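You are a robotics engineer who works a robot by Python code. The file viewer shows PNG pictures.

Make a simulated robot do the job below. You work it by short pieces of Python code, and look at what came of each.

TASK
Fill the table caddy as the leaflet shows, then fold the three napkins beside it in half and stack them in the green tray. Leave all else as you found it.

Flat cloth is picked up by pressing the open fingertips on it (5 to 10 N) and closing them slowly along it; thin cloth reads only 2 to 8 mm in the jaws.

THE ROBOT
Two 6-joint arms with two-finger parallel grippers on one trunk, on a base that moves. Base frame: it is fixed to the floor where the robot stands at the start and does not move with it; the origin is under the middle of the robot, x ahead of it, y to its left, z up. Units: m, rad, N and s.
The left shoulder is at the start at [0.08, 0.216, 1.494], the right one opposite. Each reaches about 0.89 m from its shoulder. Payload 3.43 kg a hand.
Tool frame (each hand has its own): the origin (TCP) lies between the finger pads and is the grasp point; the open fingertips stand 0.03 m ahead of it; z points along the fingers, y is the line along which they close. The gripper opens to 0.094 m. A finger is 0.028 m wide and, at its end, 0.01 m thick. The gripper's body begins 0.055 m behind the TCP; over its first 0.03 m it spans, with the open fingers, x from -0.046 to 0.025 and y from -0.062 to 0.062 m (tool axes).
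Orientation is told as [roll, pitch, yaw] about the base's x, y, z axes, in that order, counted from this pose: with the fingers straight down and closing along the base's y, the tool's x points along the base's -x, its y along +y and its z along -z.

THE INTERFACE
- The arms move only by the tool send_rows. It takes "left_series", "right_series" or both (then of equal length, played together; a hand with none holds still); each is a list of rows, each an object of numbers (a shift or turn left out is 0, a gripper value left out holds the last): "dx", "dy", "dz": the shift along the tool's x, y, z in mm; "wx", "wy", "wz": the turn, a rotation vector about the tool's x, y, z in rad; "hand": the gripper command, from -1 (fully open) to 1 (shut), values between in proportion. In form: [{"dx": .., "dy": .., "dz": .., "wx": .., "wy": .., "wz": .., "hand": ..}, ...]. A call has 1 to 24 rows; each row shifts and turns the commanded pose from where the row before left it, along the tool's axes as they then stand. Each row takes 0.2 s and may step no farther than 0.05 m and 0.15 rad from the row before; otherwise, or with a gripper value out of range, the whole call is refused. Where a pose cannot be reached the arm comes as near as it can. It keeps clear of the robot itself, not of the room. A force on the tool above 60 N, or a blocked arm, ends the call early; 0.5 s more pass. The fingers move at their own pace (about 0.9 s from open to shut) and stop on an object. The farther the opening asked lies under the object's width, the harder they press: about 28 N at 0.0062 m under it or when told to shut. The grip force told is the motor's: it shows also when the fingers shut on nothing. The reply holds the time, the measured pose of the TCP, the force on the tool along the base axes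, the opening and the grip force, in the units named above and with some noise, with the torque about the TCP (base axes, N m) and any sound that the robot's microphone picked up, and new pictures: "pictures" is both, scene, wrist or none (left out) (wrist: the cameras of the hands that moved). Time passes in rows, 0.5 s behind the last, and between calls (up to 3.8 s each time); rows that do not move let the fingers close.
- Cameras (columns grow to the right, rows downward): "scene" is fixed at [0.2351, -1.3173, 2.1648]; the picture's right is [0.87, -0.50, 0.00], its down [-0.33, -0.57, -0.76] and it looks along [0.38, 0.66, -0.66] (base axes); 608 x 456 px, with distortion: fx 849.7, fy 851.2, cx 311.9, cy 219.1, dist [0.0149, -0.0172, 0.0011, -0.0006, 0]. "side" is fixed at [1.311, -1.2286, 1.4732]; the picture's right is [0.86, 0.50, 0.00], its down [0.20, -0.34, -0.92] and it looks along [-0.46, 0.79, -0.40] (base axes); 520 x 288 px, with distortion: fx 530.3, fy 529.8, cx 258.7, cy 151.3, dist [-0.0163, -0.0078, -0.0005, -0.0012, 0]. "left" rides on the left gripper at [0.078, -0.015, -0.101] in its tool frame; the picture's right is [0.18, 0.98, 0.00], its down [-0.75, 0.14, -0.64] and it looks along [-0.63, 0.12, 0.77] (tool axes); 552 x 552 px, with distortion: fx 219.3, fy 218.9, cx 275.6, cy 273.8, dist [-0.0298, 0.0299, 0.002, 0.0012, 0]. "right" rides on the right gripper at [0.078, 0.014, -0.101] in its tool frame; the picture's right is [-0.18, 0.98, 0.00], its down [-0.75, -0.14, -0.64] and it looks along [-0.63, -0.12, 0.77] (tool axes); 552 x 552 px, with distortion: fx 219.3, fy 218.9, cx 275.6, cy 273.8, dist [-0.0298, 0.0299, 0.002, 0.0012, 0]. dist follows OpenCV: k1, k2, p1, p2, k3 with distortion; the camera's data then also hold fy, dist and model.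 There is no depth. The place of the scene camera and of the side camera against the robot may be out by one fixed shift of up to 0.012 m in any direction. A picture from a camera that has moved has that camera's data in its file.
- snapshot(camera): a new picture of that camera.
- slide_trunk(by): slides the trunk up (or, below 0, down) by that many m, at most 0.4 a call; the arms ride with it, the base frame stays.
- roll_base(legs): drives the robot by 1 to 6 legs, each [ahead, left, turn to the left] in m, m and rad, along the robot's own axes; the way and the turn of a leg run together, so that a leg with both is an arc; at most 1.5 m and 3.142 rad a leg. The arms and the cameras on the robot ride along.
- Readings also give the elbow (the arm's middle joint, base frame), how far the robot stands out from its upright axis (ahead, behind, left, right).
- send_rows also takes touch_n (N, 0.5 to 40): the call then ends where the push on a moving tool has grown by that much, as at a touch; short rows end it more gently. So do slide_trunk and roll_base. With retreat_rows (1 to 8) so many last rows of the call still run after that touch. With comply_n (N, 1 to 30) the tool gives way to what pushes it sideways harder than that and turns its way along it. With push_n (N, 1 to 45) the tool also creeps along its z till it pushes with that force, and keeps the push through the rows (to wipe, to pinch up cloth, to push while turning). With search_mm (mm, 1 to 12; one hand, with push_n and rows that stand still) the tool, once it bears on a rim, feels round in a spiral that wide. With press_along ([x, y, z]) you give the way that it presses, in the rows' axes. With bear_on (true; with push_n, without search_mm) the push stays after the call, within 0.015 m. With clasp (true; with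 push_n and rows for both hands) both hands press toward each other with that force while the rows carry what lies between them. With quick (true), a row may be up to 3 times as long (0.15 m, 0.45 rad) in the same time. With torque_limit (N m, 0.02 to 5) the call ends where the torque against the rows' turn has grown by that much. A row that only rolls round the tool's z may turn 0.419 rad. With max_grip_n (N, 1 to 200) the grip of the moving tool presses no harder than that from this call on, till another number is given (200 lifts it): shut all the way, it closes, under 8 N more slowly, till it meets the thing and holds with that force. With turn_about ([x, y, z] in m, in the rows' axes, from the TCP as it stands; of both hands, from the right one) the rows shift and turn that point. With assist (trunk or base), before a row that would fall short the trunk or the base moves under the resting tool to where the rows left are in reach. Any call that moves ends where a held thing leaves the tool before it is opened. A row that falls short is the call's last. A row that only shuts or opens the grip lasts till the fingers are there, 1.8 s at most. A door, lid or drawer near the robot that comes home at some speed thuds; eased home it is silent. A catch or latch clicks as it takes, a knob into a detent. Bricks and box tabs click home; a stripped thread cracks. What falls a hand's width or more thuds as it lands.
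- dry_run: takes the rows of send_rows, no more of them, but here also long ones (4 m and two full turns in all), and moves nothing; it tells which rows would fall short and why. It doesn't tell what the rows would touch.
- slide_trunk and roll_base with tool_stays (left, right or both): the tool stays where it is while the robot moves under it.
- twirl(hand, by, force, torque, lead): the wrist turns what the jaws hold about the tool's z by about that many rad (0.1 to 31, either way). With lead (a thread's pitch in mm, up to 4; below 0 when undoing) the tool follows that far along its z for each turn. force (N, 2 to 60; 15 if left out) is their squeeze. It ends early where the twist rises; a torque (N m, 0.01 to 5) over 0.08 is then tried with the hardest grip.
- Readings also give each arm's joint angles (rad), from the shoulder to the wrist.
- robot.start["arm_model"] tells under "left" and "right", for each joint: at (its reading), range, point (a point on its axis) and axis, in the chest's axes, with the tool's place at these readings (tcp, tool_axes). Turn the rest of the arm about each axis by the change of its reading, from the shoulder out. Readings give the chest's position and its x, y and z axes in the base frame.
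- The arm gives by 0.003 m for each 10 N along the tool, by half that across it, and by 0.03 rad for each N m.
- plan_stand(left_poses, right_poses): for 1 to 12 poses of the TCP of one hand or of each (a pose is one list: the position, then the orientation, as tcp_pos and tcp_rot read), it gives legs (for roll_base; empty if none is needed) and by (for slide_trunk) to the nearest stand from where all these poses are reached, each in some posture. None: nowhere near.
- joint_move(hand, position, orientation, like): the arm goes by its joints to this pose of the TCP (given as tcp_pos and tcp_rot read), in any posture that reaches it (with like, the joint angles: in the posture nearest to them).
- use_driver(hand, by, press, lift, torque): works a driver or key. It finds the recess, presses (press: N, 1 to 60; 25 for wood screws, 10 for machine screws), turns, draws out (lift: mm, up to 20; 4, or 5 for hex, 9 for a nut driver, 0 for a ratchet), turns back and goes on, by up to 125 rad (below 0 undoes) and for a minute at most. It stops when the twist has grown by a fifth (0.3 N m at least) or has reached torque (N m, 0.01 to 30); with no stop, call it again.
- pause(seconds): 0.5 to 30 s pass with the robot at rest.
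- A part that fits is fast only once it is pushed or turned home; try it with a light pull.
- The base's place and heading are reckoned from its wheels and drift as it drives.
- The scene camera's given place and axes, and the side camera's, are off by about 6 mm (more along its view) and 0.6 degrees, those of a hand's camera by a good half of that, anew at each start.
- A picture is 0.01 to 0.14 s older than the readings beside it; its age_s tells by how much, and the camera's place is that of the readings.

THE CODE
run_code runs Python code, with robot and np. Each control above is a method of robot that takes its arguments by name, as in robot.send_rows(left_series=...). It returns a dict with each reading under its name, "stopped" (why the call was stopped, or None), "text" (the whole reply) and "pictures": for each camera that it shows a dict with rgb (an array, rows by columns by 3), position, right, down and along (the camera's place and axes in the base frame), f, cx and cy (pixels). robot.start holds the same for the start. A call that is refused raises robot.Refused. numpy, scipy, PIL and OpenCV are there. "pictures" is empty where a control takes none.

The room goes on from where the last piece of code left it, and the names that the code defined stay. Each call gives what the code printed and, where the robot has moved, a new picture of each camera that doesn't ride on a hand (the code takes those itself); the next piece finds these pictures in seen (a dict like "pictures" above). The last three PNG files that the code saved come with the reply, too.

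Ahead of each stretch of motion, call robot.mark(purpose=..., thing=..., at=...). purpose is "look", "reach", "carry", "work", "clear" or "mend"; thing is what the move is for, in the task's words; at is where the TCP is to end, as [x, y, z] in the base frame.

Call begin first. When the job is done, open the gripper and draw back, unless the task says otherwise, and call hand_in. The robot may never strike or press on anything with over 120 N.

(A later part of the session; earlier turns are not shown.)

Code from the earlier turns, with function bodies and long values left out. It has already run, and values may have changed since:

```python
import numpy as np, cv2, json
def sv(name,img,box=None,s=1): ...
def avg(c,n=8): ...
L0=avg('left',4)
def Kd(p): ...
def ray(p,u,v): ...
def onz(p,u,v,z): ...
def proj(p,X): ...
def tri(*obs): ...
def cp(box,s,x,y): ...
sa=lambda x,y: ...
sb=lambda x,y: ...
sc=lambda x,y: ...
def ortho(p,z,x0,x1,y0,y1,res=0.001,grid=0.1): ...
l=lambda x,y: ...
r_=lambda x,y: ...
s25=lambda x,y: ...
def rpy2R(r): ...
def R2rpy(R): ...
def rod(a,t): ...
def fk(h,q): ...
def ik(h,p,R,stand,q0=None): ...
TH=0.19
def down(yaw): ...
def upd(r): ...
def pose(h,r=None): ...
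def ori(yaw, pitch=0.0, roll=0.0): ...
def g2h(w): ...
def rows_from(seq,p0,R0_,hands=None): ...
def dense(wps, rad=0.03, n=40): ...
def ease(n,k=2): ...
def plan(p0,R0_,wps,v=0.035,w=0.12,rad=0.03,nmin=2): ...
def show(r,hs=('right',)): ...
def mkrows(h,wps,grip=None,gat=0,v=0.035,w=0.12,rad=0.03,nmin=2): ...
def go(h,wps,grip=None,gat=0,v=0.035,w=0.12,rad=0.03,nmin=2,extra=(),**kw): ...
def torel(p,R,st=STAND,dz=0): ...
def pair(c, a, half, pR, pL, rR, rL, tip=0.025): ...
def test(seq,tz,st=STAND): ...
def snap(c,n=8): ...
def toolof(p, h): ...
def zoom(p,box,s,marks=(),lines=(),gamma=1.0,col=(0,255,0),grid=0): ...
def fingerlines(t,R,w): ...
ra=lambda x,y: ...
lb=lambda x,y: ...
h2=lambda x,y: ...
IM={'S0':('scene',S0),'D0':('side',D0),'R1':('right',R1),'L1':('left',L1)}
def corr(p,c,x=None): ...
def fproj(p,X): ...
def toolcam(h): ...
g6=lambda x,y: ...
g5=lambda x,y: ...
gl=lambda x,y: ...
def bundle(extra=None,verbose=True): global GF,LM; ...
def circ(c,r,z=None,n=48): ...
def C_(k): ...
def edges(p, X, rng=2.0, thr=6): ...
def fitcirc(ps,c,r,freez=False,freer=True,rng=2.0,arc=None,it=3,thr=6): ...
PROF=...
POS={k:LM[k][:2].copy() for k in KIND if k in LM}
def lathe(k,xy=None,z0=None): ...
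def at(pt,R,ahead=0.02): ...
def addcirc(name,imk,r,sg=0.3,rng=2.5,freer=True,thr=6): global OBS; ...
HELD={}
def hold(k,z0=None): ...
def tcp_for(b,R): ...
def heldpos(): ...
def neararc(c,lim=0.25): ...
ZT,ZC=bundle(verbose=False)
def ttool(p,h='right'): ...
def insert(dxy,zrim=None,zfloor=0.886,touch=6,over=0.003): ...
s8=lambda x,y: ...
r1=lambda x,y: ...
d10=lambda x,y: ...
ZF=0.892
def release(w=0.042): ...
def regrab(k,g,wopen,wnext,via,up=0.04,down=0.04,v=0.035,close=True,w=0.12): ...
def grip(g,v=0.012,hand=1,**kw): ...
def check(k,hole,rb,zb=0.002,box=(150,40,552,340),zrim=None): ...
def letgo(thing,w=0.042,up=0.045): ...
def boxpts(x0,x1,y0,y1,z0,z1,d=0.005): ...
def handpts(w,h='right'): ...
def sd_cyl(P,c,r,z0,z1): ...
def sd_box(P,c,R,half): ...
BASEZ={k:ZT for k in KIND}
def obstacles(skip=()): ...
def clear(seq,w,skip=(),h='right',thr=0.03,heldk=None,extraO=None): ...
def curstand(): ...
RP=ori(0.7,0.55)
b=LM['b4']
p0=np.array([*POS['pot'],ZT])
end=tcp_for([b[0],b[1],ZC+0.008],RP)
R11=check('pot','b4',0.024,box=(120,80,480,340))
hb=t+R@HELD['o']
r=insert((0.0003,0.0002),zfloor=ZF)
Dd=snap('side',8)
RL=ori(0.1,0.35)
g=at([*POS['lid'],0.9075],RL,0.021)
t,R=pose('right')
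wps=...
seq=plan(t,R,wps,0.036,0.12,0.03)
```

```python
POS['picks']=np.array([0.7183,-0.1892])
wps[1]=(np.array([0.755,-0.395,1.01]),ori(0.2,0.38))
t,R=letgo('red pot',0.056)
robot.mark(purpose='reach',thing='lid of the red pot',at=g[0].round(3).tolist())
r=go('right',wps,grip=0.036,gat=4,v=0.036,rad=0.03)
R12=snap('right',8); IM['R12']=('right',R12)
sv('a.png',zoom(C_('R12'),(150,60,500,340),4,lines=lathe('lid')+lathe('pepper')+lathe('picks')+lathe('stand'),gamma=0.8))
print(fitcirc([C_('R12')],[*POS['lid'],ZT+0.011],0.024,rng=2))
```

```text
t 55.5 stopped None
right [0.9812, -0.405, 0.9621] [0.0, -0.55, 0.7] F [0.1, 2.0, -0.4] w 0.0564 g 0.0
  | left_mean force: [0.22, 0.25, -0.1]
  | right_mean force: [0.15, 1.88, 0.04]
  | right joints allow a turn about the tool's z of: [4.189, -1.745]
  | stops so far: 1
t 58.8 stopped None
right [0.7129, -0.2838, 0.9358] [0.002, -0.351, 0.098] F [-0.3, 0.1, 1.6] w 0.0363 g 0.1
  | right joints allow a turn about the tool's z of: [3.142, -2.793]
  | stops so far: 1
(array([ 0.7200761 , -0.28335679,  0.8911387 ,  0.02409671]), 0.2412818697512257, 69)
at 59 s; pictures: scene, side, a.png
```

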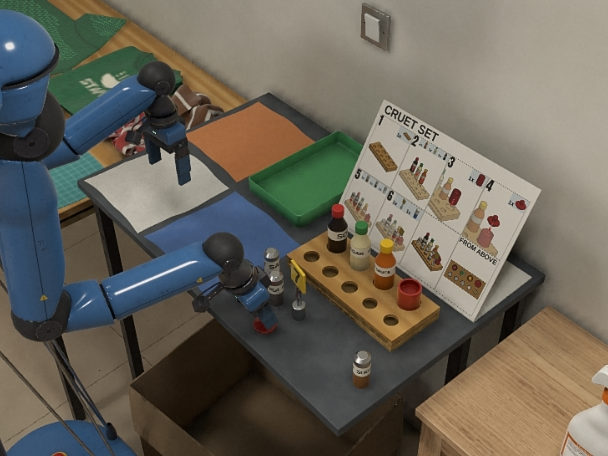

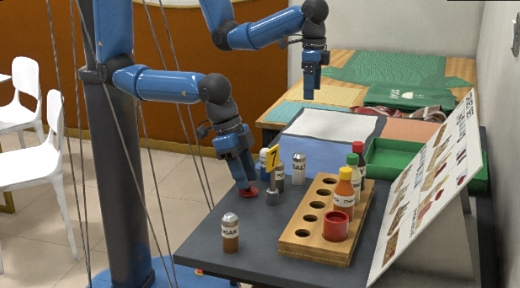

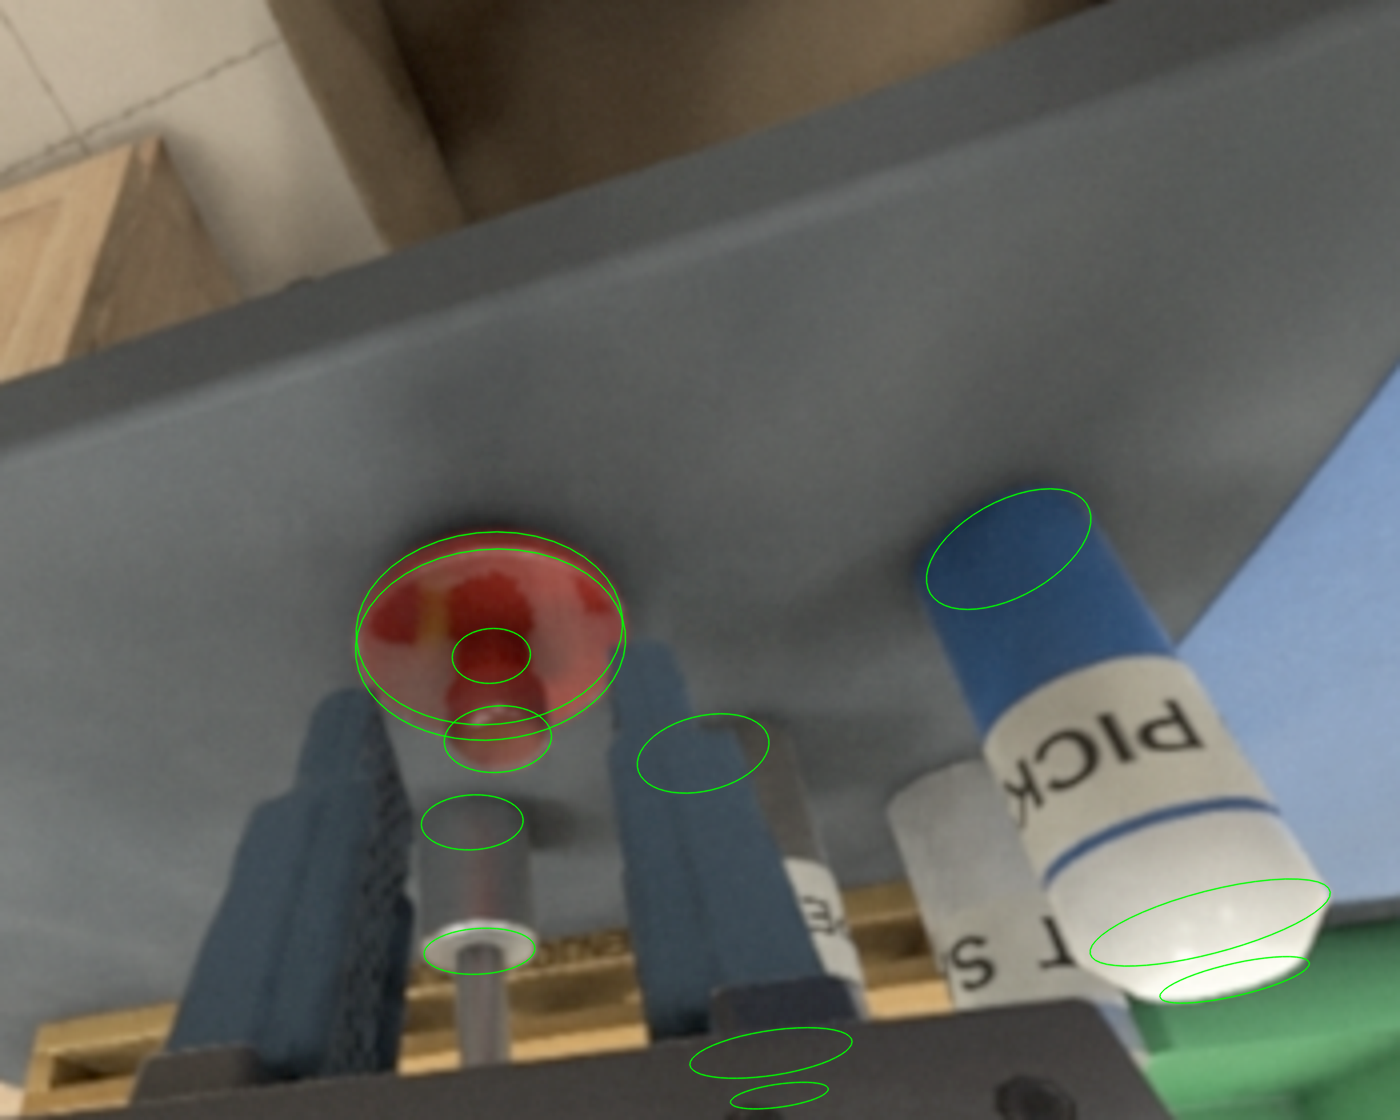

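```python
POS['lid']=np.array([0.7201,-0.2834]); g=at([*POS['lid'],0.9075],RL,0.021)
r=grip(g)
assert 0.012<r['right_gripper_width']<0.021
hold('lid'); p0=np.array([*POS['lid'],ZT]); ZP=ZF+0.0648; b=np.array([*POS['pot'],ZP])
end=tcp_for(b+[0,0,0.007],RL)
wps=[tcp_for(p0+[0,-0.005,0.04],RL),tcp_for([0.765,-0.385,0.96],RL),tcp_for(b+[-0.008,0,0.028],RL),end]
seq=plan(*pose('right'),wps,0.035,0.12,0.035); print(len(seq),clear(seq[2:],0.018,['lid'],heldk='lid'))
robot.mark(purpose='carry',thing='lid of the red pot',at=(end[0]-[0,0,0.014]).round(3).tolist())
r=go('right',wps,v=0.035,rad=0.035)
R13=snap('right',10); p=corr(R13,'right'); t,R=ttool(R13); hb=t+R@HELD['o']; print('lid',hb.round(4))
print('lid fit',fitcirc([p],hb+[0,0,0.011],0.024,freer=False,thr=3))
print('pot fit',fitcirc([p],b,0.024,freer=False,arc=neararc(b,0.2),thr=3),fitcirc([p],LM['b4'],0.0252,freer=False,arc=neararc(b,0.2),thr=3))
Ls=lathe('lid',hb[:2],hb[2])+lathe('pot',z0=ZF)
sv('a.png',zoom(p,(210,130,340,290),8,lines=Ls,gamma=0.7)); sv('c.png',zoom(p,(210,130,340,290),8,gamma=0.7))
Dd=snap('side',8); sv('b.png',zoom(corr(Dd,'side'),(312,190,362,245),16,lines=Ls,gamma=0.7))
```

```text
t 60.6 stopped None
right [0.7134, -0.2836, 0.9277] [0.003, -0.351, 0.098] F [0.3, 0.1, 1.1] w 0.0165 g 28.7
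  | left_mean force: [-0.54, 0.56, -0.21]
  | right_mean force: [-0.05, 0.01, 1.18]
  | right joints allow a turn about the tool's z of: [3.142, -2.793]
  | stops so far: 1
13 {('held', 'stand'): (0.0296, 0), ('finger', 'stand'): (0.0273, 1), ('held', 'pot'): (0.0068, 10), ('finger', 'chili'): (0.0271, 10), ('held', 'chili'): (0.0257, 8), ('finger', 'pot'): (0.0214, 10)}
t 63.7 stopped None
right [0.9816, -0.3985, 1.0126] [-0.002, -0.354, 0.099] F [1.5, 0.8, 0.4] w 0.0165 g 27.8
  | right joints allow a turn about the tool's z of: [3.316, -2.618]
  | stops so far: 1
lid [ 0.9886 -0.3983  0.9652]
lid fit (array([ 0.98871528, -0.3978737 ,  0.97615541,  0.02399992]), 0.5781697746520573, 57)
pot fit (array([ 0.98789606, -0.39760459,  0.95679998,  0.02399989]), 0.06782290669595631, 34) (array([ 0.98841149, -0.39792883,  0.91362922,  0.02520006]), 0.18710069363720472, 34)
at 64 s; pictures: scene, side, a.png, c.png, b.png
```

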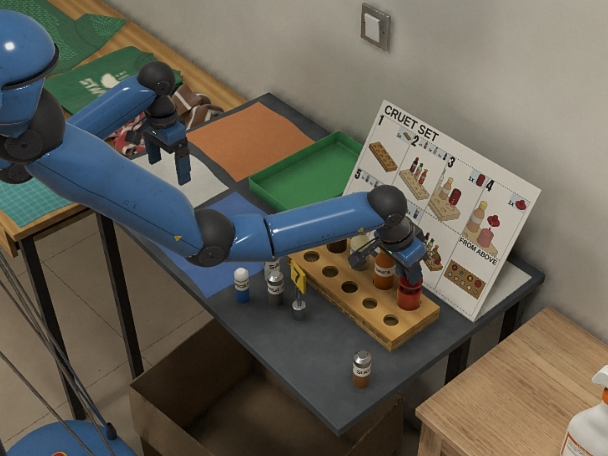

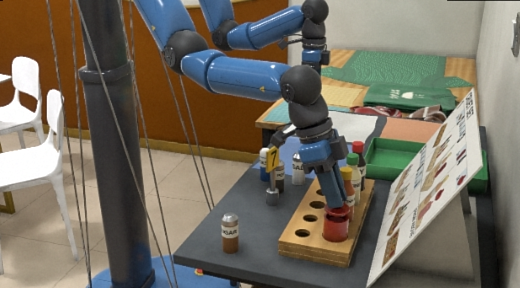

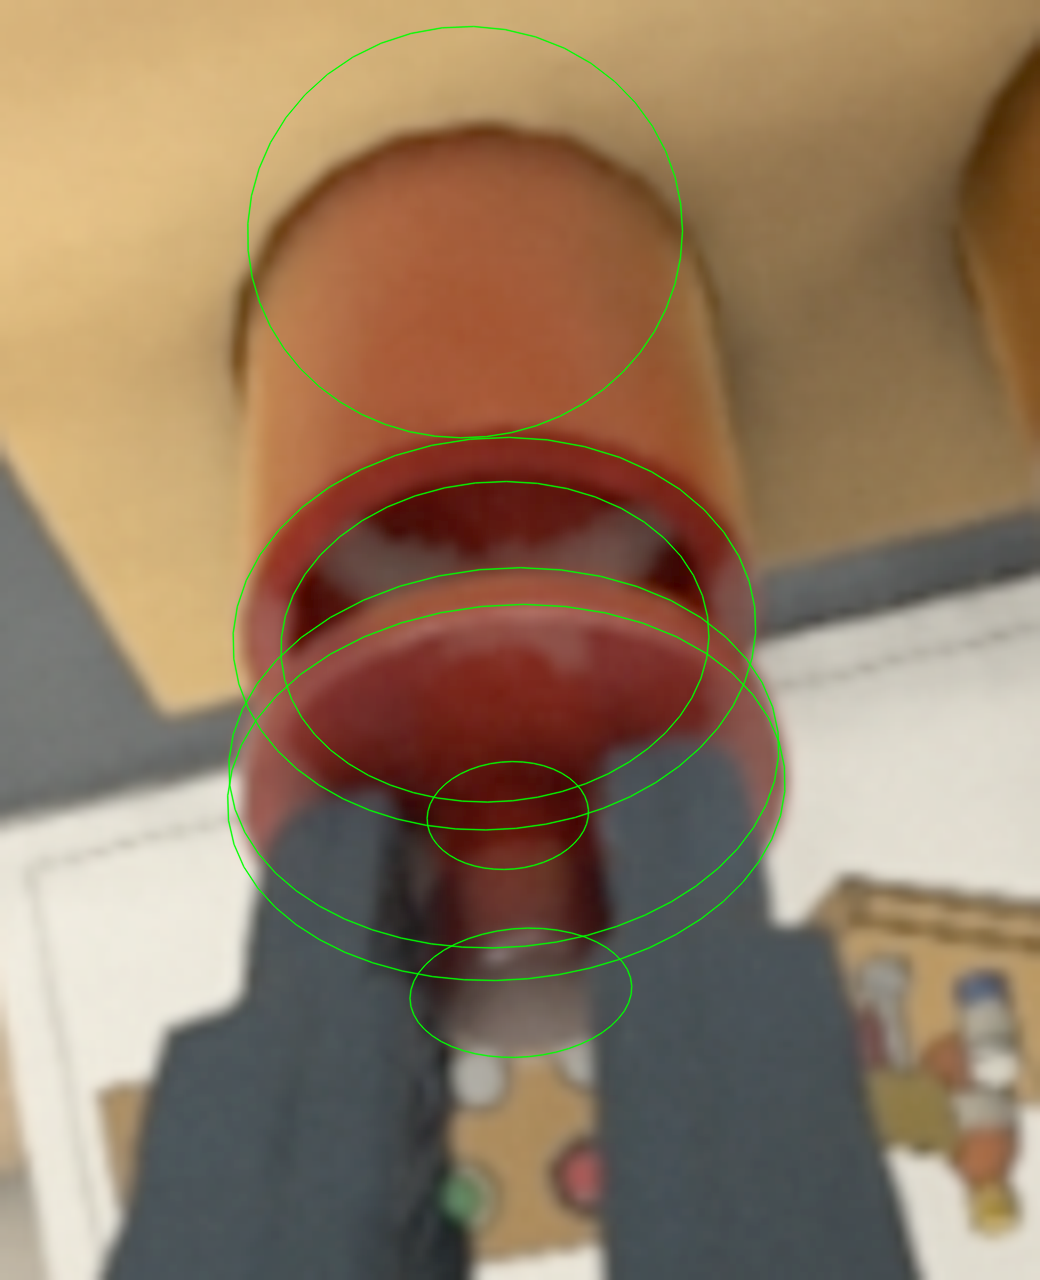

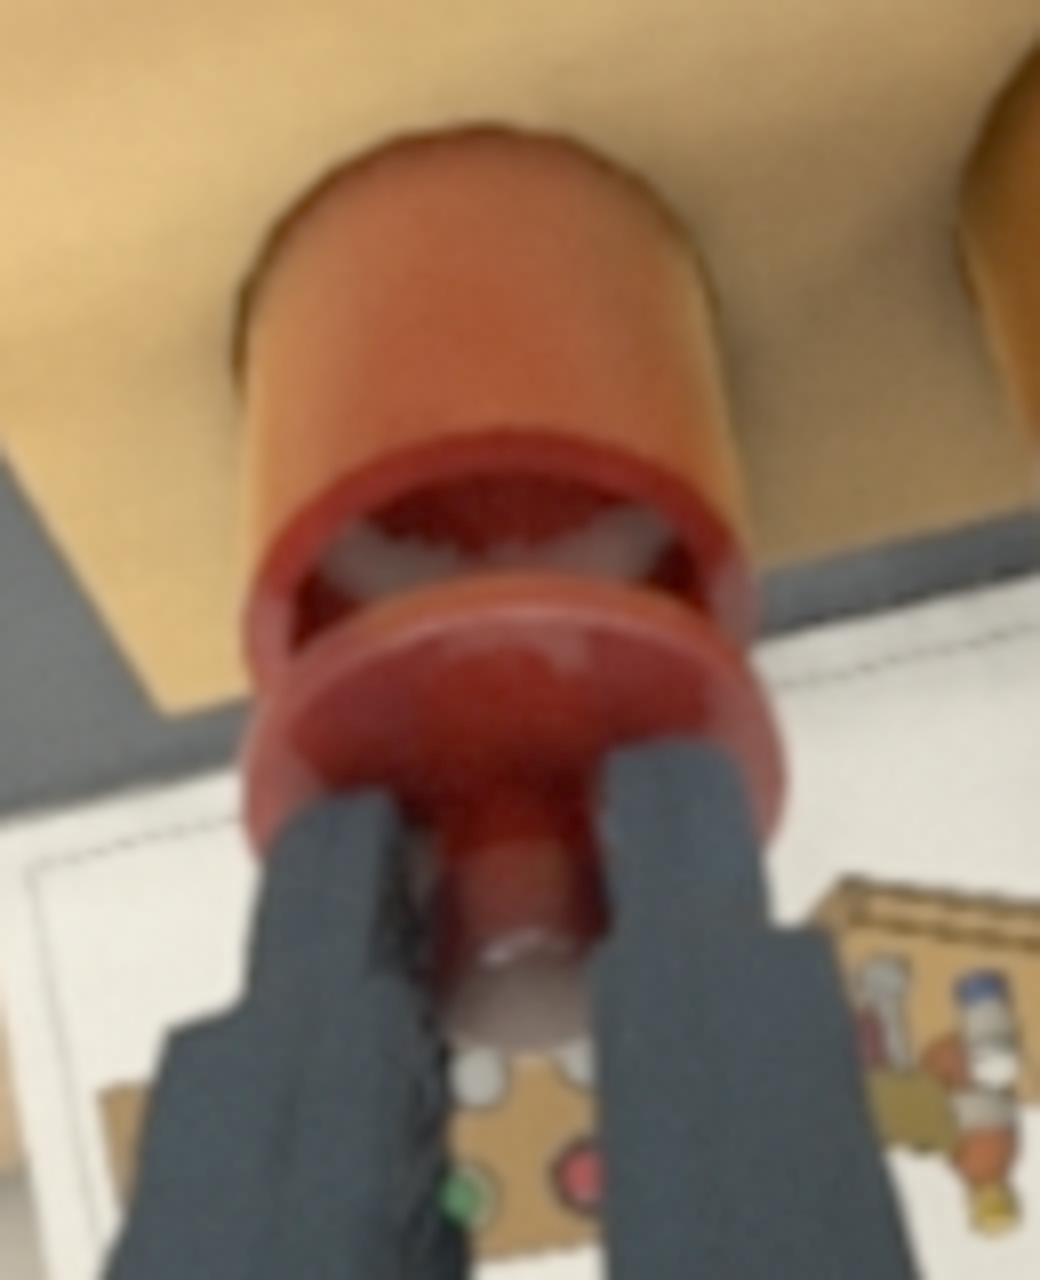

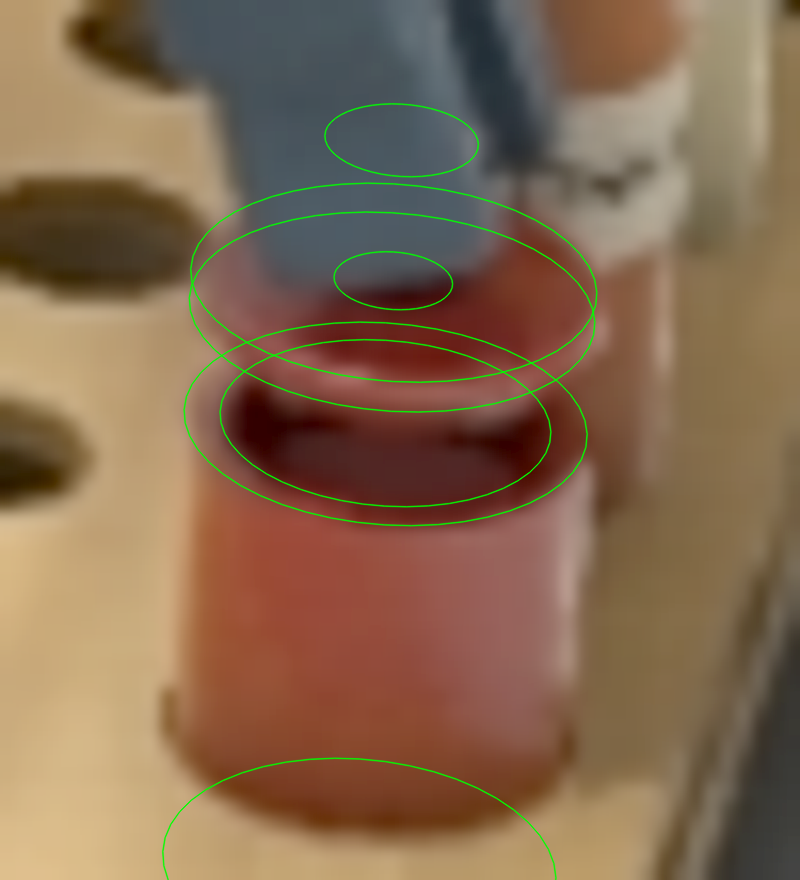

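```python
r=insert((-0.0008,0.0001),zrim=ZP,zfloor=ZP-0.007,over=0.003)
R14=snap('right',8); p=corr(R14,'right'); Dd=snap('side',8)
Ls=lathe('lid',POS['pot'],ZP-0.007)+lathe('pot',z0=ZF)
sv('a.png',zoom(p,(210,130,340,290),6,gamma=0.7)); sv('b.png',zoom(corr(Dd,'side'),(312,190,362,245),14,gamma=0.7))
# refine the small items from the pictures so far
for k,ims in(('sugar',['R2','S0','D0']),('pepper',['R1','R6','S0']),('salt',['R1','S0','D0'])):
    print(k,fitcirc([C_(i) for i in ims],[*LM[k][:2],0.9605],0.0095,freez=True,rng=3,thr=3),fitcirc([C_(i) for i in ims],[*LM[k][:2],0.953],0.016,freez=True,rng=3,thr=3))
```

```text
t 65.3 stopped None
right [0.9807, -0.3982, 0.9967] [-0.002, -0.354, 0.099] F [0.2, 1.1, 1.4] w 0.0165 g 27.7
  | right joints allow a turn about the tool's z of: [3.316, -2.618]
  | stops so far: 1
bottom [ 0.9876 -0.3982  0.9492]
sugar (array([ 0.81029922, -0.49809132,  0.96039867,  0.00963987]), 0.21111500465651456, 218) (array([ 0.81061276, -0.49834798,  0.95386399,  0.0160772 ]), 0.17830582572192763, 216)
pepper (array([ 0.77268068, -0.23452911,  0.96243767,  0.00972784]), 0.43301934546840437, 205) (array([ 0.77201356, -0.23416836,  0.95560222,  0.01596109]), 0.21047711851772416, 209)
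salt (array([ 0.79794024, -0.17009128,  0.9615587 ,  0.00971645]), 0.27062683070825416, 206) (array([ 0.7981877 , -0.1711837 ,  0.95398375,  0.01475711]), 0.3052343987166929, 201)
at 65 s; pictures: scene, side, a.png, b.png
```

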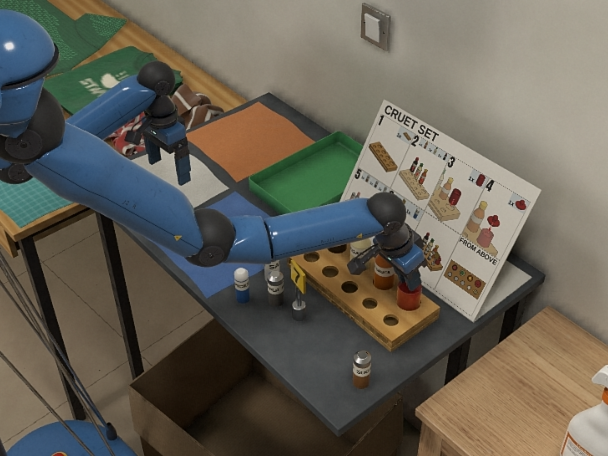

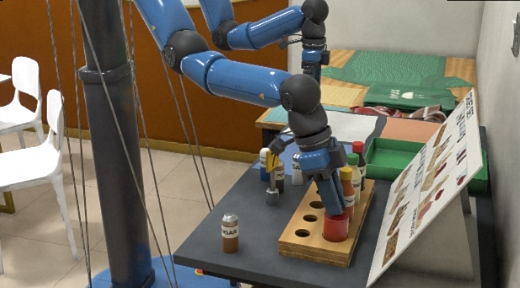

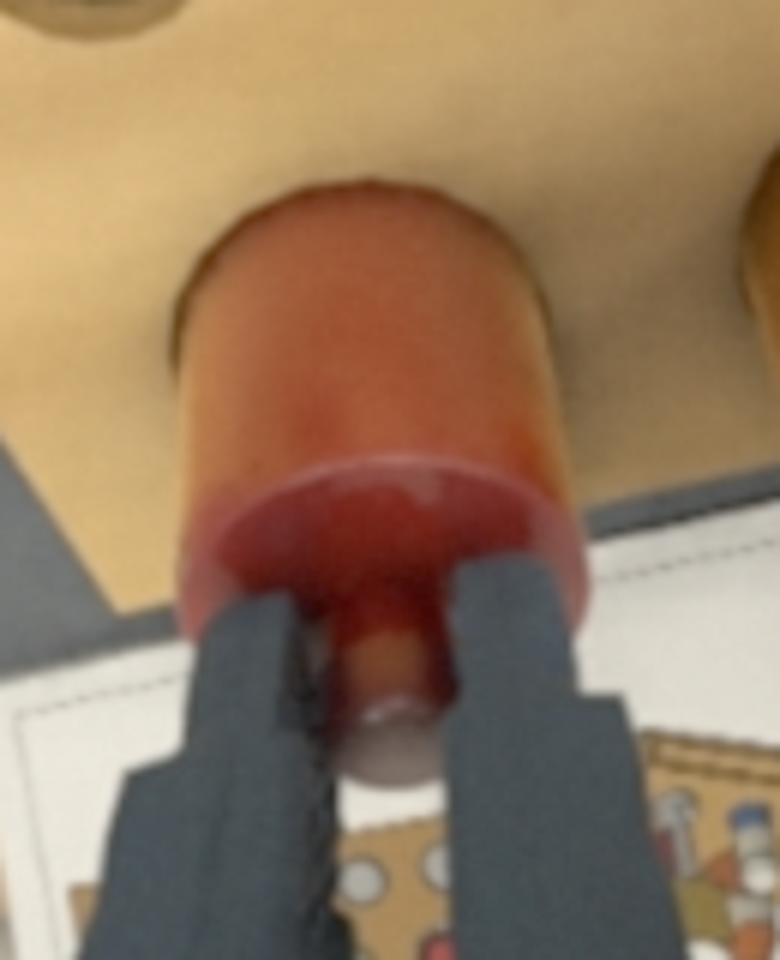

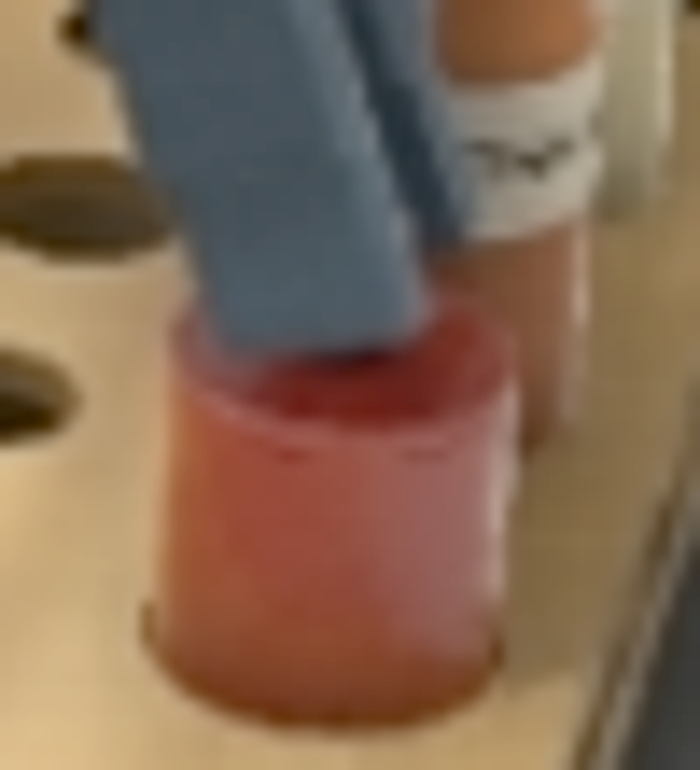

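```python
POS['lid']=np.array([0.988,-0.398]); BASEZ['lid']=ZP-0.007
POS['sugar']=np.array([0.8105,-0.4982]); POS['pepper']=np.array([0.7722,-0.2342]); POS['salt']=np.array([0.798,-0.1705])
PROF['shaker']=[(0.016,0.002),(0.016,0.074),(0.0097,0.081)]
GZ=0.066
def scan(k,hole,opts,w1=0.048,w2=0.041,gz=GZ):
    for y1,y2,pit in opts:
        a=at([*POS[k],ZT+gz],ori(y1,pit)); b=at([*LM[hole][:2],ZF+gz],ori(y2,pit))
        print(k,y1,y2,pit,round(ik('right',*b,curstand())[1],4),{q:v[0] for q,v in clear([a],w1,[k],thr=0.025).items()},{q:v[0] for q,v in clear([b],w2,[k],thr=0.025).items()})
sp={k:v.copy() for k,v in POS.items()}; sz=dict(BASEZ)
scan('sugar','f3',[(TH,TH,0.15),(0,TH,0.1)])
POS['sugar']=LM['f3'][:2].copy();BASEZ['sugar']=ZF
scan('pepper','f2',[(-0.4,0.0,0.3),(-0.5,0.1,0.25),(-0.6,TH,0.2),(-0.3,0,0.35)])
POS['pepper']=LM['f2'][:2].copy();BASEZ['pepper']=ZF
scan('salt','f1',[(TH,TH,0.15),(0.3,TH,0.15)])
POS['salt']=LM['f1'][:2].copy();BASEZ['salt']=ZF
scan('picks','f4',[(TH,TH,0.15)],0.046,0.038)
POS.update(sp);BASEZ.update(sz)
```

```text
sugar 0.19 0.19 0.15 0.0 {} {('body', 'vin'): 0.0208, ('body', 'chili'): 0.0203}
sugar 0 0.19 0.1 0.0 {} {('body', 'vin'): 0.0166, ('body', 'chili'): 0.0162}
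pepper -0.4 0.0 0.3 0.0 {('finger', 'salt'): 0.0102, ('finger', 'stand'): 0.0205, ('body', 'stand'): 0.0131} {('finger', 'soy'): 0.0235, ('finger', 'sugar'): 0.004, ('cam', 'stand'): 0.0245}
pepper -0.5 0.1 0.25 0.0 {('finger', 'salt'): 0.0098, ('finger', 'stand'): 0.022, ('body', 'stand'): 0.0113} {('finger', 'sugar'): 0.0049, ('cam', 'stand'): 0.0218}
pepper -0.6 0.19 0.2 0.0 {('finger', 'salt'): 0.0087, ('finger', 'stand'): 0.0235, ('body', 'stand'): 0.009} {('finger', 'vin'): 0.0249, ('finger', 'sugar'): 0.005, ('body', 'vin'): 0.0247, ('cam', 'stand'): 0.0249}
pepper -0.3 0 0.35 0.0 {('finger', 'salt'): 0.01, ('finger', 'stand'): 0.0187, ('body', 'stand'): 0.0145} {('finger', 'soy'): 0.0233, ('finger', 'sugar'): 0.0041, ('cam', 'stand'): 0.0219}
salt 0.19 0.19 0.15 0.0 {} {('finger', 'pepper'): 0.006, ('body', 'soy'): 0.0206}
salt 0.3 0.19 0.15 0.0 {} {('finger', 'pepper'): 0.006, ('body', 'soy'): 0.0206}
picks 0.19 0.19 0.15 0.0 {} {('finger', 'sugar'): 0.0067, ('body', 'chili'): 0.0207}
at 65 s; pictures: none, as the robot has not moved
```

```python
RS=ori(TH,0.15); g=at([*POS['sugar'],ZT+GZ],RS)
t,R=pose('right')
wps=[(t+[-0.003,-0.002,0.038],RL),(g[0]+[0,0,0.065],RS),(g[0]+[0,0,0.012],RS)]
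seq=plan(t,R,wps,0.036,0.12,0.025); print(len(seq),clear(seq[2:],0.048))
print(robot.dry_run(right_series=rows_from(seq,t,R))['text'])
t,R=letgo('lid of the red pot',0.032,0.038)
robot.mark(purpose='reach',thing='sugar shaker',at=g[0].round(3).tolist())
r=go('right',wps,grip=0.048,gat=3,v=0.036,rad=0.025)
def look(k,rb,zs,box=(150,60,450,340)):
    Rr=snap('right',8); p=corr(Rr,'right'); c=np.array([*POS[k],ZT+0.002])
    print('base',fitcirc([p],c,rb,freer=False,arc=neararc(c,0.1),thr=3))
    for r_,z in zs: print(r_,z,fitcirc([p],[*POS[k],ZT+z],r_,freer=False,thr=3))
    sv('a.png',zoom(p,box,4,lines=lathe(k),gamma=0.8)); return Rr
R15=look('sugar',0.016,[(0.016,0.074),(0.0097,0.081)])
```

```text
10 {('finger', 'lid'): (0.027, 0), ('finger', 'sugar'): (0.0075, 6)}
every row is in reach
t 66.3 stopped None
right [0.9801, -0.3988, 0.995] [0.0, -0.354, 0.099] F [1.8, 1.7, -1.7] w 0.0323 g 0.0
  | left_mean force: [0.0, 0.97, 0.08]
  | right_mean force: [1.33, 1.69, -0.23]
  | right joints allow a turn about the tool's z of: [3.316, -2.618]
  | stops so far: 1
t 68.7 stopped None
right [0.8078, -0.4986, 0.979] [-0.002, -0.145, 0.194] F [0.2, 1.2, 0.1] w 0.0485 g 0.1
  | right joints allow a turn about the tool's z of: [3.665, -2.269]
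  | stops so far: 1
base (array([ 0.81106248, -0.49822645,  0.8821387 ,  0.016     ]), 0.15764520956583436, 35)
0.016 0.074 (array([ 0.81114449, -0.49821332,  0.95413879,  0.0160007 ]), 0.19928827391297138, 74)
0.0097 0.081 (array([ 0.81116953, -0.49813568,  0.9611387 ,  0.00970008]), 0.21936552180286126, 73)
at 69 s; pictures: scene, side, a.png
```

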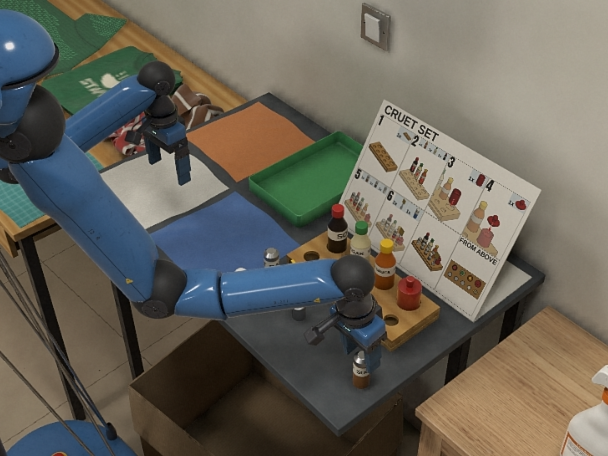

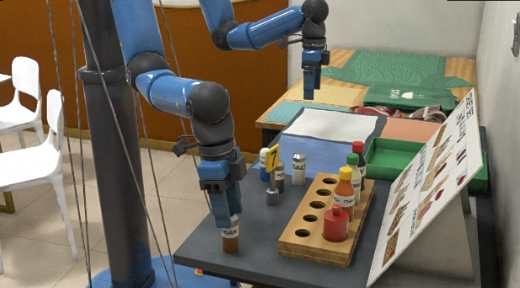

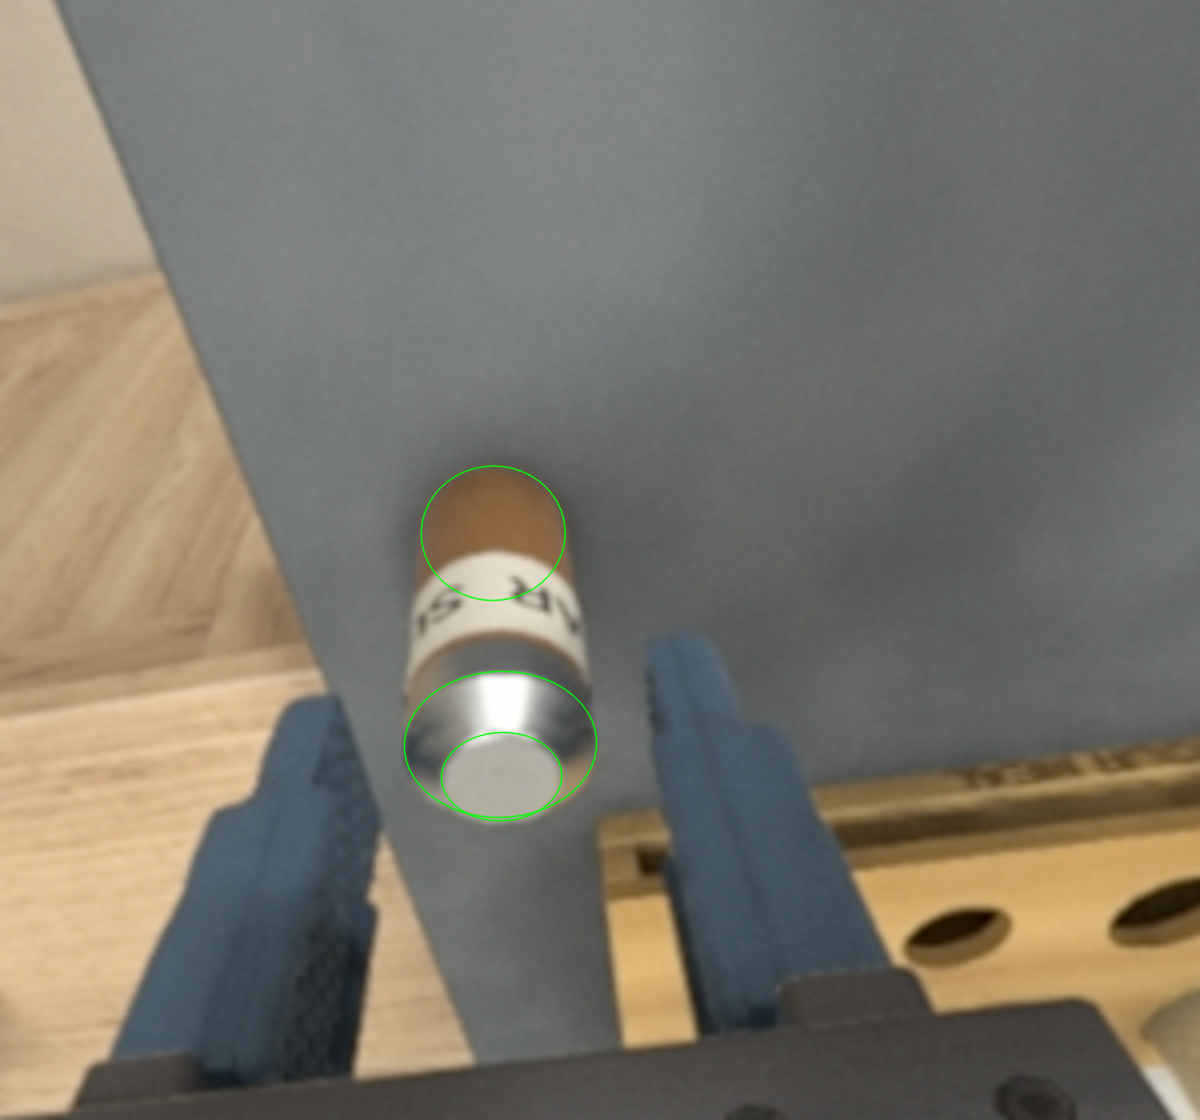

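```python
def pickcarry(k,thing,Rg,Rp,hole,wr,via=(),gz=GZ,lift=0.055,rb=0.016,v=0.033):
    g=at([*POS[k],ZT+gz],Rg)
    r=grip(g)
    assert wr[0]<r['right_gripper_width']<wr[1]
    hold(k); b=LM[hole]; p0=np.array([*POS[k],ZT])
    end=tcp_for([b[0],b[1],ZC+0.008],Rp)
    wps=[tcp_for(p0+[0.003,0,lift],Rg)]+[tcp_for(q,Q) for q,Q in via]+[tcp_for([b[0]-0.004,b[1],ZC+0.025],Rp),end]
    seq=plan(*pose('right'),wps,v,0.12,0.025); fine=plan(*pose('right'),wps,0.008,0.03,0.025)
    c=clear(fine[8:],r['right_gripper_width'],[k],heldk=k,thr=0.02); print(len(seq),c)
    assert all(q[0]>0.005 for q in c.values())
    robot.mark(purpose='carry',thing=thing,at=(end[0]-[0,0,0.03]).round(3).tolist())
    go('right',wps,v=v,rad=0.025)
    return check(k,hole,rb,box=(150,80,450,340))
POS['sugar']=np.array([0.8111,-0.4982])
R16=pickcarry('sugar','sugar shaker',RS,RS,'f3',(0.027,0.035))
```

```text
t 70.6 stopped None
right [0.8085, -0.4988, 0.9656] [0.0, -0.145, 0.194] F [0.9, 2.1, 1.0] w 0.031 g 28.2
  | left_mean force: [-0.34, 0.02, -0.4]
  | right_mean force: [0.97, 1.66, 0.63]
  | right joints allow a turn about the tool's z of: [3.665, -2.269]
  | stops so far: 1
11 {('held', 'caddy'): (0.0078, 28)}
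t 73.3 stopped None
right [0.9051, -0.3035, 1.0067] [-0.002, -0.154, 0.185] F [-1.6, 0.8, -1.6] w 0.031 g 28.0
  | right joints allow a turn about the tool's z of: [3.142, -2.618]
  | stops so far: 1
pred bottom [ 0.9086 -0.3027  0.9213] fit [ 0.9082 -0.3031  0.9233  0.016 ] 0.18 35 free r [ 0.9083 -0.3031  0.9233  0.016 ] 0.19
hole [ 0.9077 -0.3027  0.9138] fit [ 0.908  -0.3031  0.9138  0.0173] 0.17 36
delta pred [-0.9 -0. ] delta fit [-0.2 -0. ]
at 73 s; pictures: scene, side, a.png, b.png
```

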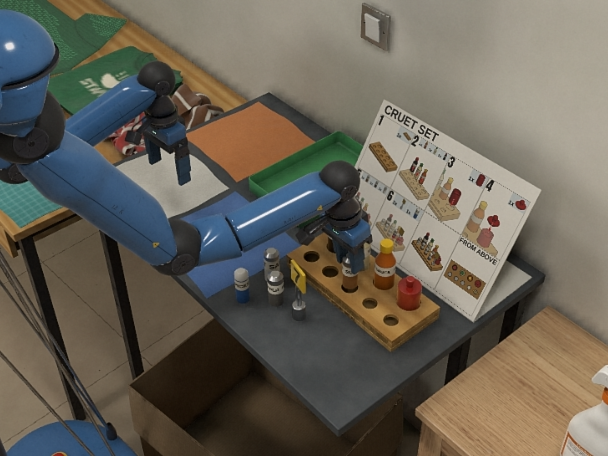

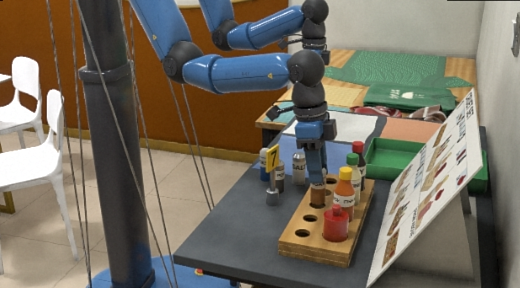

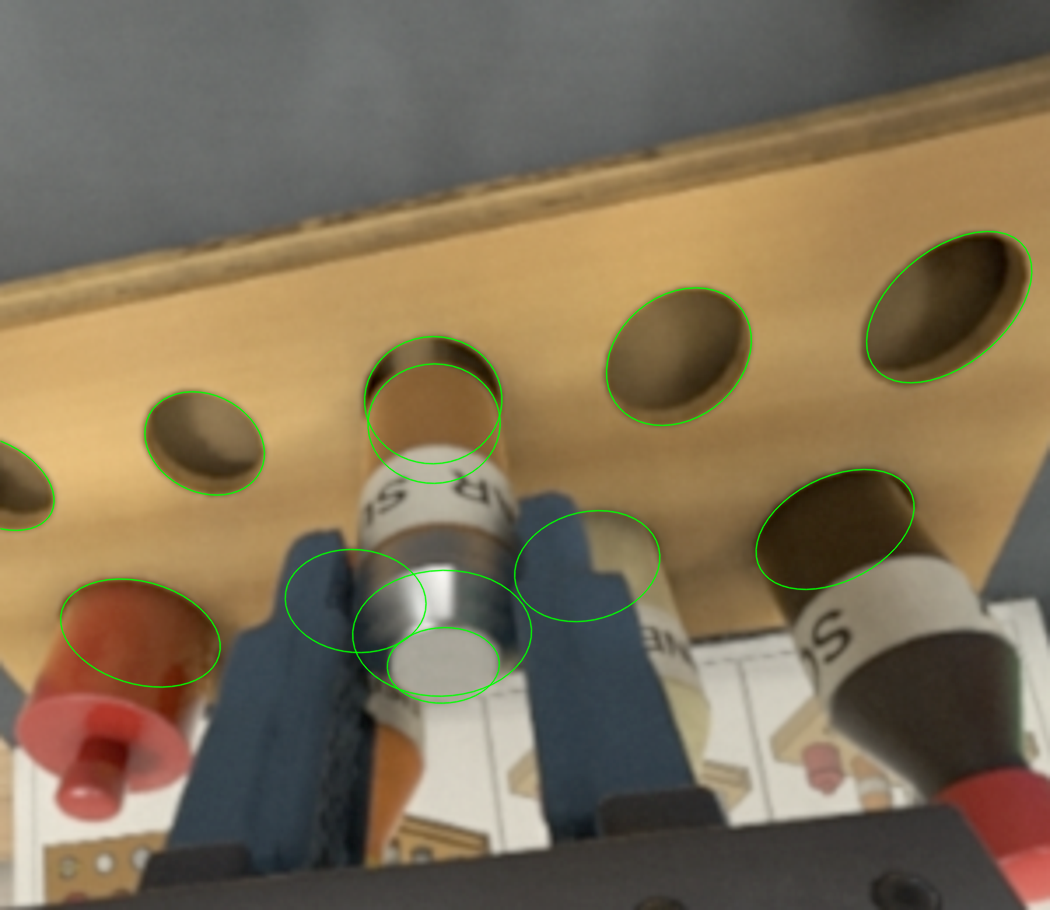

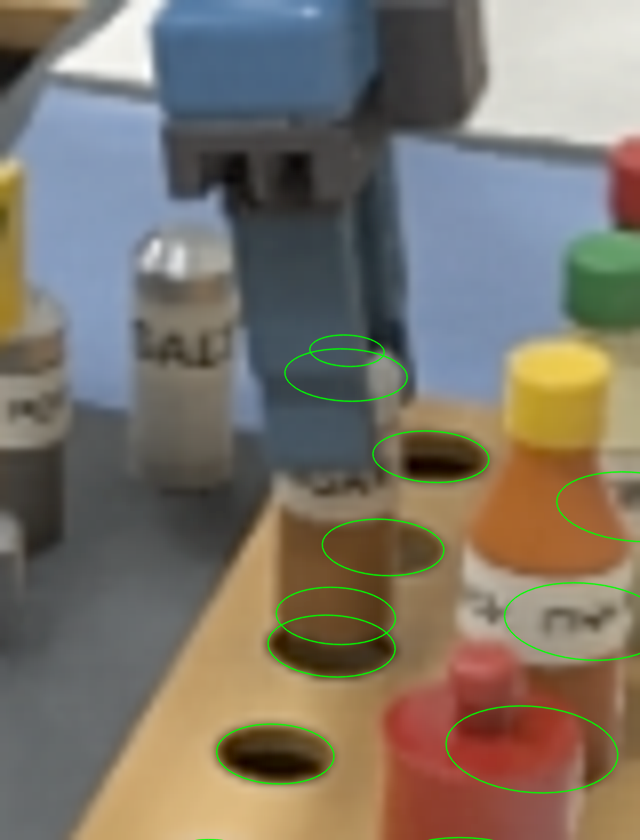

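```python
r=insert((-0.0004,0.0),zfloor=ZF)
assert heldpos()[0][2]<0.895
def placed(k,hole): POS[k]=LM[hole][:2].copy(); BASEZ[k]=ZF
placed('sugar','f3')
def nextitem(prev,thing,k,Rg,wps_fn,w1,w2,gat=4,gz=GZ,v=0.034,rad=0.025,minc=0.004):
    g=at([*POS[k],ZT+gz],Rg); t,R=pose('right'); wps=wps_fn(t,R,g)
    fine=plan(t,R,wps,0.008,0.03,rad); c1=clear(fine[:10],w1,thr=0.02); c=clear(fine[10:],max(w1,w2),thr=0.02); print(c1,c)
    assert all(q[0]>minc for q in c.values())
    seq=plan(t,R,wps,v,0.12,rad); d=robot.dry_run(right_series=rows_from(seq,t,R))['text']; print(len(seq),d)
    assert 'every row' in d
    letgo(prev,w1)
    robot.mark(purpose='reach',thing=thing,at=g[0].round(3).tolist())
    go('right',wps,grip=w2,gat=gat,v=v,rad=rad)
RPE=ori(-0.4,0.3)
nextitem('sugar shaker','pepper shaker','pepper',RPE,lambda t,R,g:[(t+[-0.003,0,0.06],R),(np.array([0.83,-0.24,1.058]),ori(-0.15,0.25)),(g[0]+[0,0,0.075],RPE),(g[0]+[0,0,0.012],RPE)],0.041,0.047)
R17=look('pepper',0.016,[(0.016,0.074),(0.0097,0.081)],box=(100,60,500,340))
```

```text
t 76.2 stopped stopped in row 11 (right hand): the force on the tool changed by as much as was asked; the commanded pose now lies on the row's line, as far along as the tool got
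right [0.9048, -0.3038, 0.9776] [-0.002, -0.154, 0.187] F [1.4, 0.8, 0.6] w 0.031 g 27.5
  | right joints allow a turn about the tool's z of: [3.142, -2.618]
  | stops so far: 1
  | stopped in row 11 (right hand): the force on the tool changed by as much as was asked; the commanded pose now lies on the row's line, as far along as the tool got
bottom [ 0.9082 -0.3032  0.8922]
{('finger', 'sugar'): (0.0035, 0)} {('finger', 'stand'): (-0.0014, 17), ('finger', 'pepper'): (0.007, 25), ('finger', 'salt'): (0.013, 27)}
Traceback (most recent call last):
  File "code39", line 16, in <module>
    nextitem('sugar shaker','pepper shaker','pepper',RPE,lambda t,R,g:[(t+[-0.003,0,0.06],R),(np.array([0.83,-0.24,1.058]),ori(-0.15,0.25)),(g[0]+[0,0,0.075],RPE),(g[0]+[0,0,0.012],RPE)],0.041,0.047)
    ~~~~~~~~^^^^^^^^^^^^^^^^^^^^^^^^^^^^^^^^^^^^^^^^^^^^^^^^^^^^^^^^^^^^^^^^^^^^^^^^^^^^^^^^^^^^^^^^^^^^^^^^^^^^^^^^^^^^^^^^^^^^^^^^^^^^^^^^^^^^^^^^^^^^^^^^^^^^^^^^^^^^^^^^^^^^^^^^^^^^^^^^^^^^^^^^^^^
  File "code39", line 9, in nextitem
    assert all(q[0]>minc for q in c.values())
           ~~~^^^^^^^^^^^^^^^^^^^^^^^^^^^^^^^
AssertionError
at 76 s; pictures: scene, side
```

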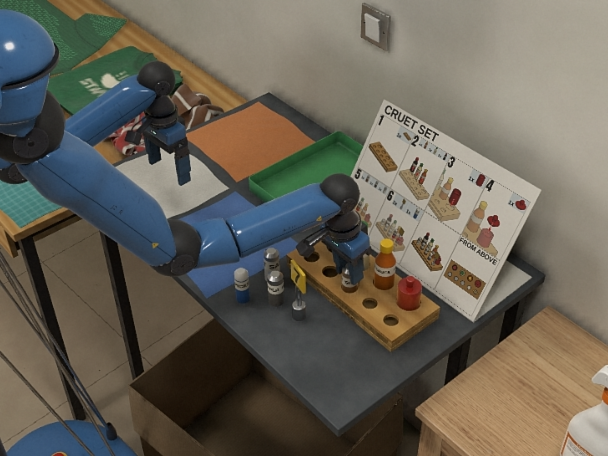

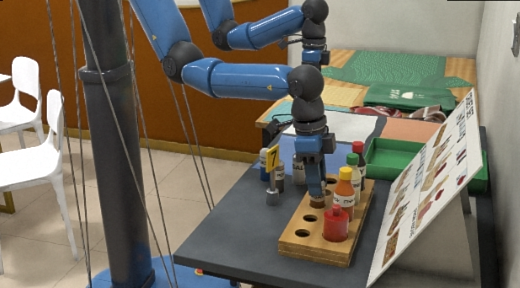

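```python
nextitem('sugar shaker','pepper shaker','pepper',RPE,lambda t,R,g:[(t+[-0.003,0,0.065],R),(np.array([0.83,-0.235,1.074]),ori(-0.25,0.28)),(g[0]+[0,0.003,0.105],RPE),(g[0]+[0,0,0.012],RPE)],0.041,0.047,minc=0.006)
R17=look('pepper',0.016,[(0.016,0.074),(0.0097,0.081)],box=(100,60,500,340))
```

```text
{('finger', 'sugar'): (0.0035, 0)} {('finger', 'stand'): (0.012, 30), ('finger', 'pepper'): (0.0067, 31), ('finger', 'salt'): (0.013, 34)}
13 every row is in reach
t 76.8 stopped None
right [0.905, -0.3038, 0.977] [-0.002, -0.152, 0.187] F [0.9, 1.1, 0.0] w 0.0413 g 0.0
  | left_mean force: [-0.56, -0.3, -0.24]
  | right_mean force: [1.47, 0.98, 0.39]
  | right joints allow a turn about the tool's z of: [3.142, -2.618]
  | stops so far: 1
t 79.9 stopped None
right [0.7661, -0.2314, 0.9777] [0.0, -0.299, -0.398] F [1.2, -1.0, -1.1] w 0.0472 g 0.1
  | right joints allow a turn about the tool's z of: [2.443, -3.491]
  | stops so far: 1
base (array([ 0.77293967, -0.23298029,  0.88213869,  0.01599995]), 0.38267977012262666, 32)
0.016 0.074 (array([ 0.77334086, -0.23333426,  0.95413872,  0.01600012]), 0.2117464351248825, 65)
0.0097 0.081 (array([ 0.77327855, -0.23306358,  0.96113874,  0.00970044]), 0.26090759029575816, 75)
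at 80 s; pictures: scene, side, a.png
```

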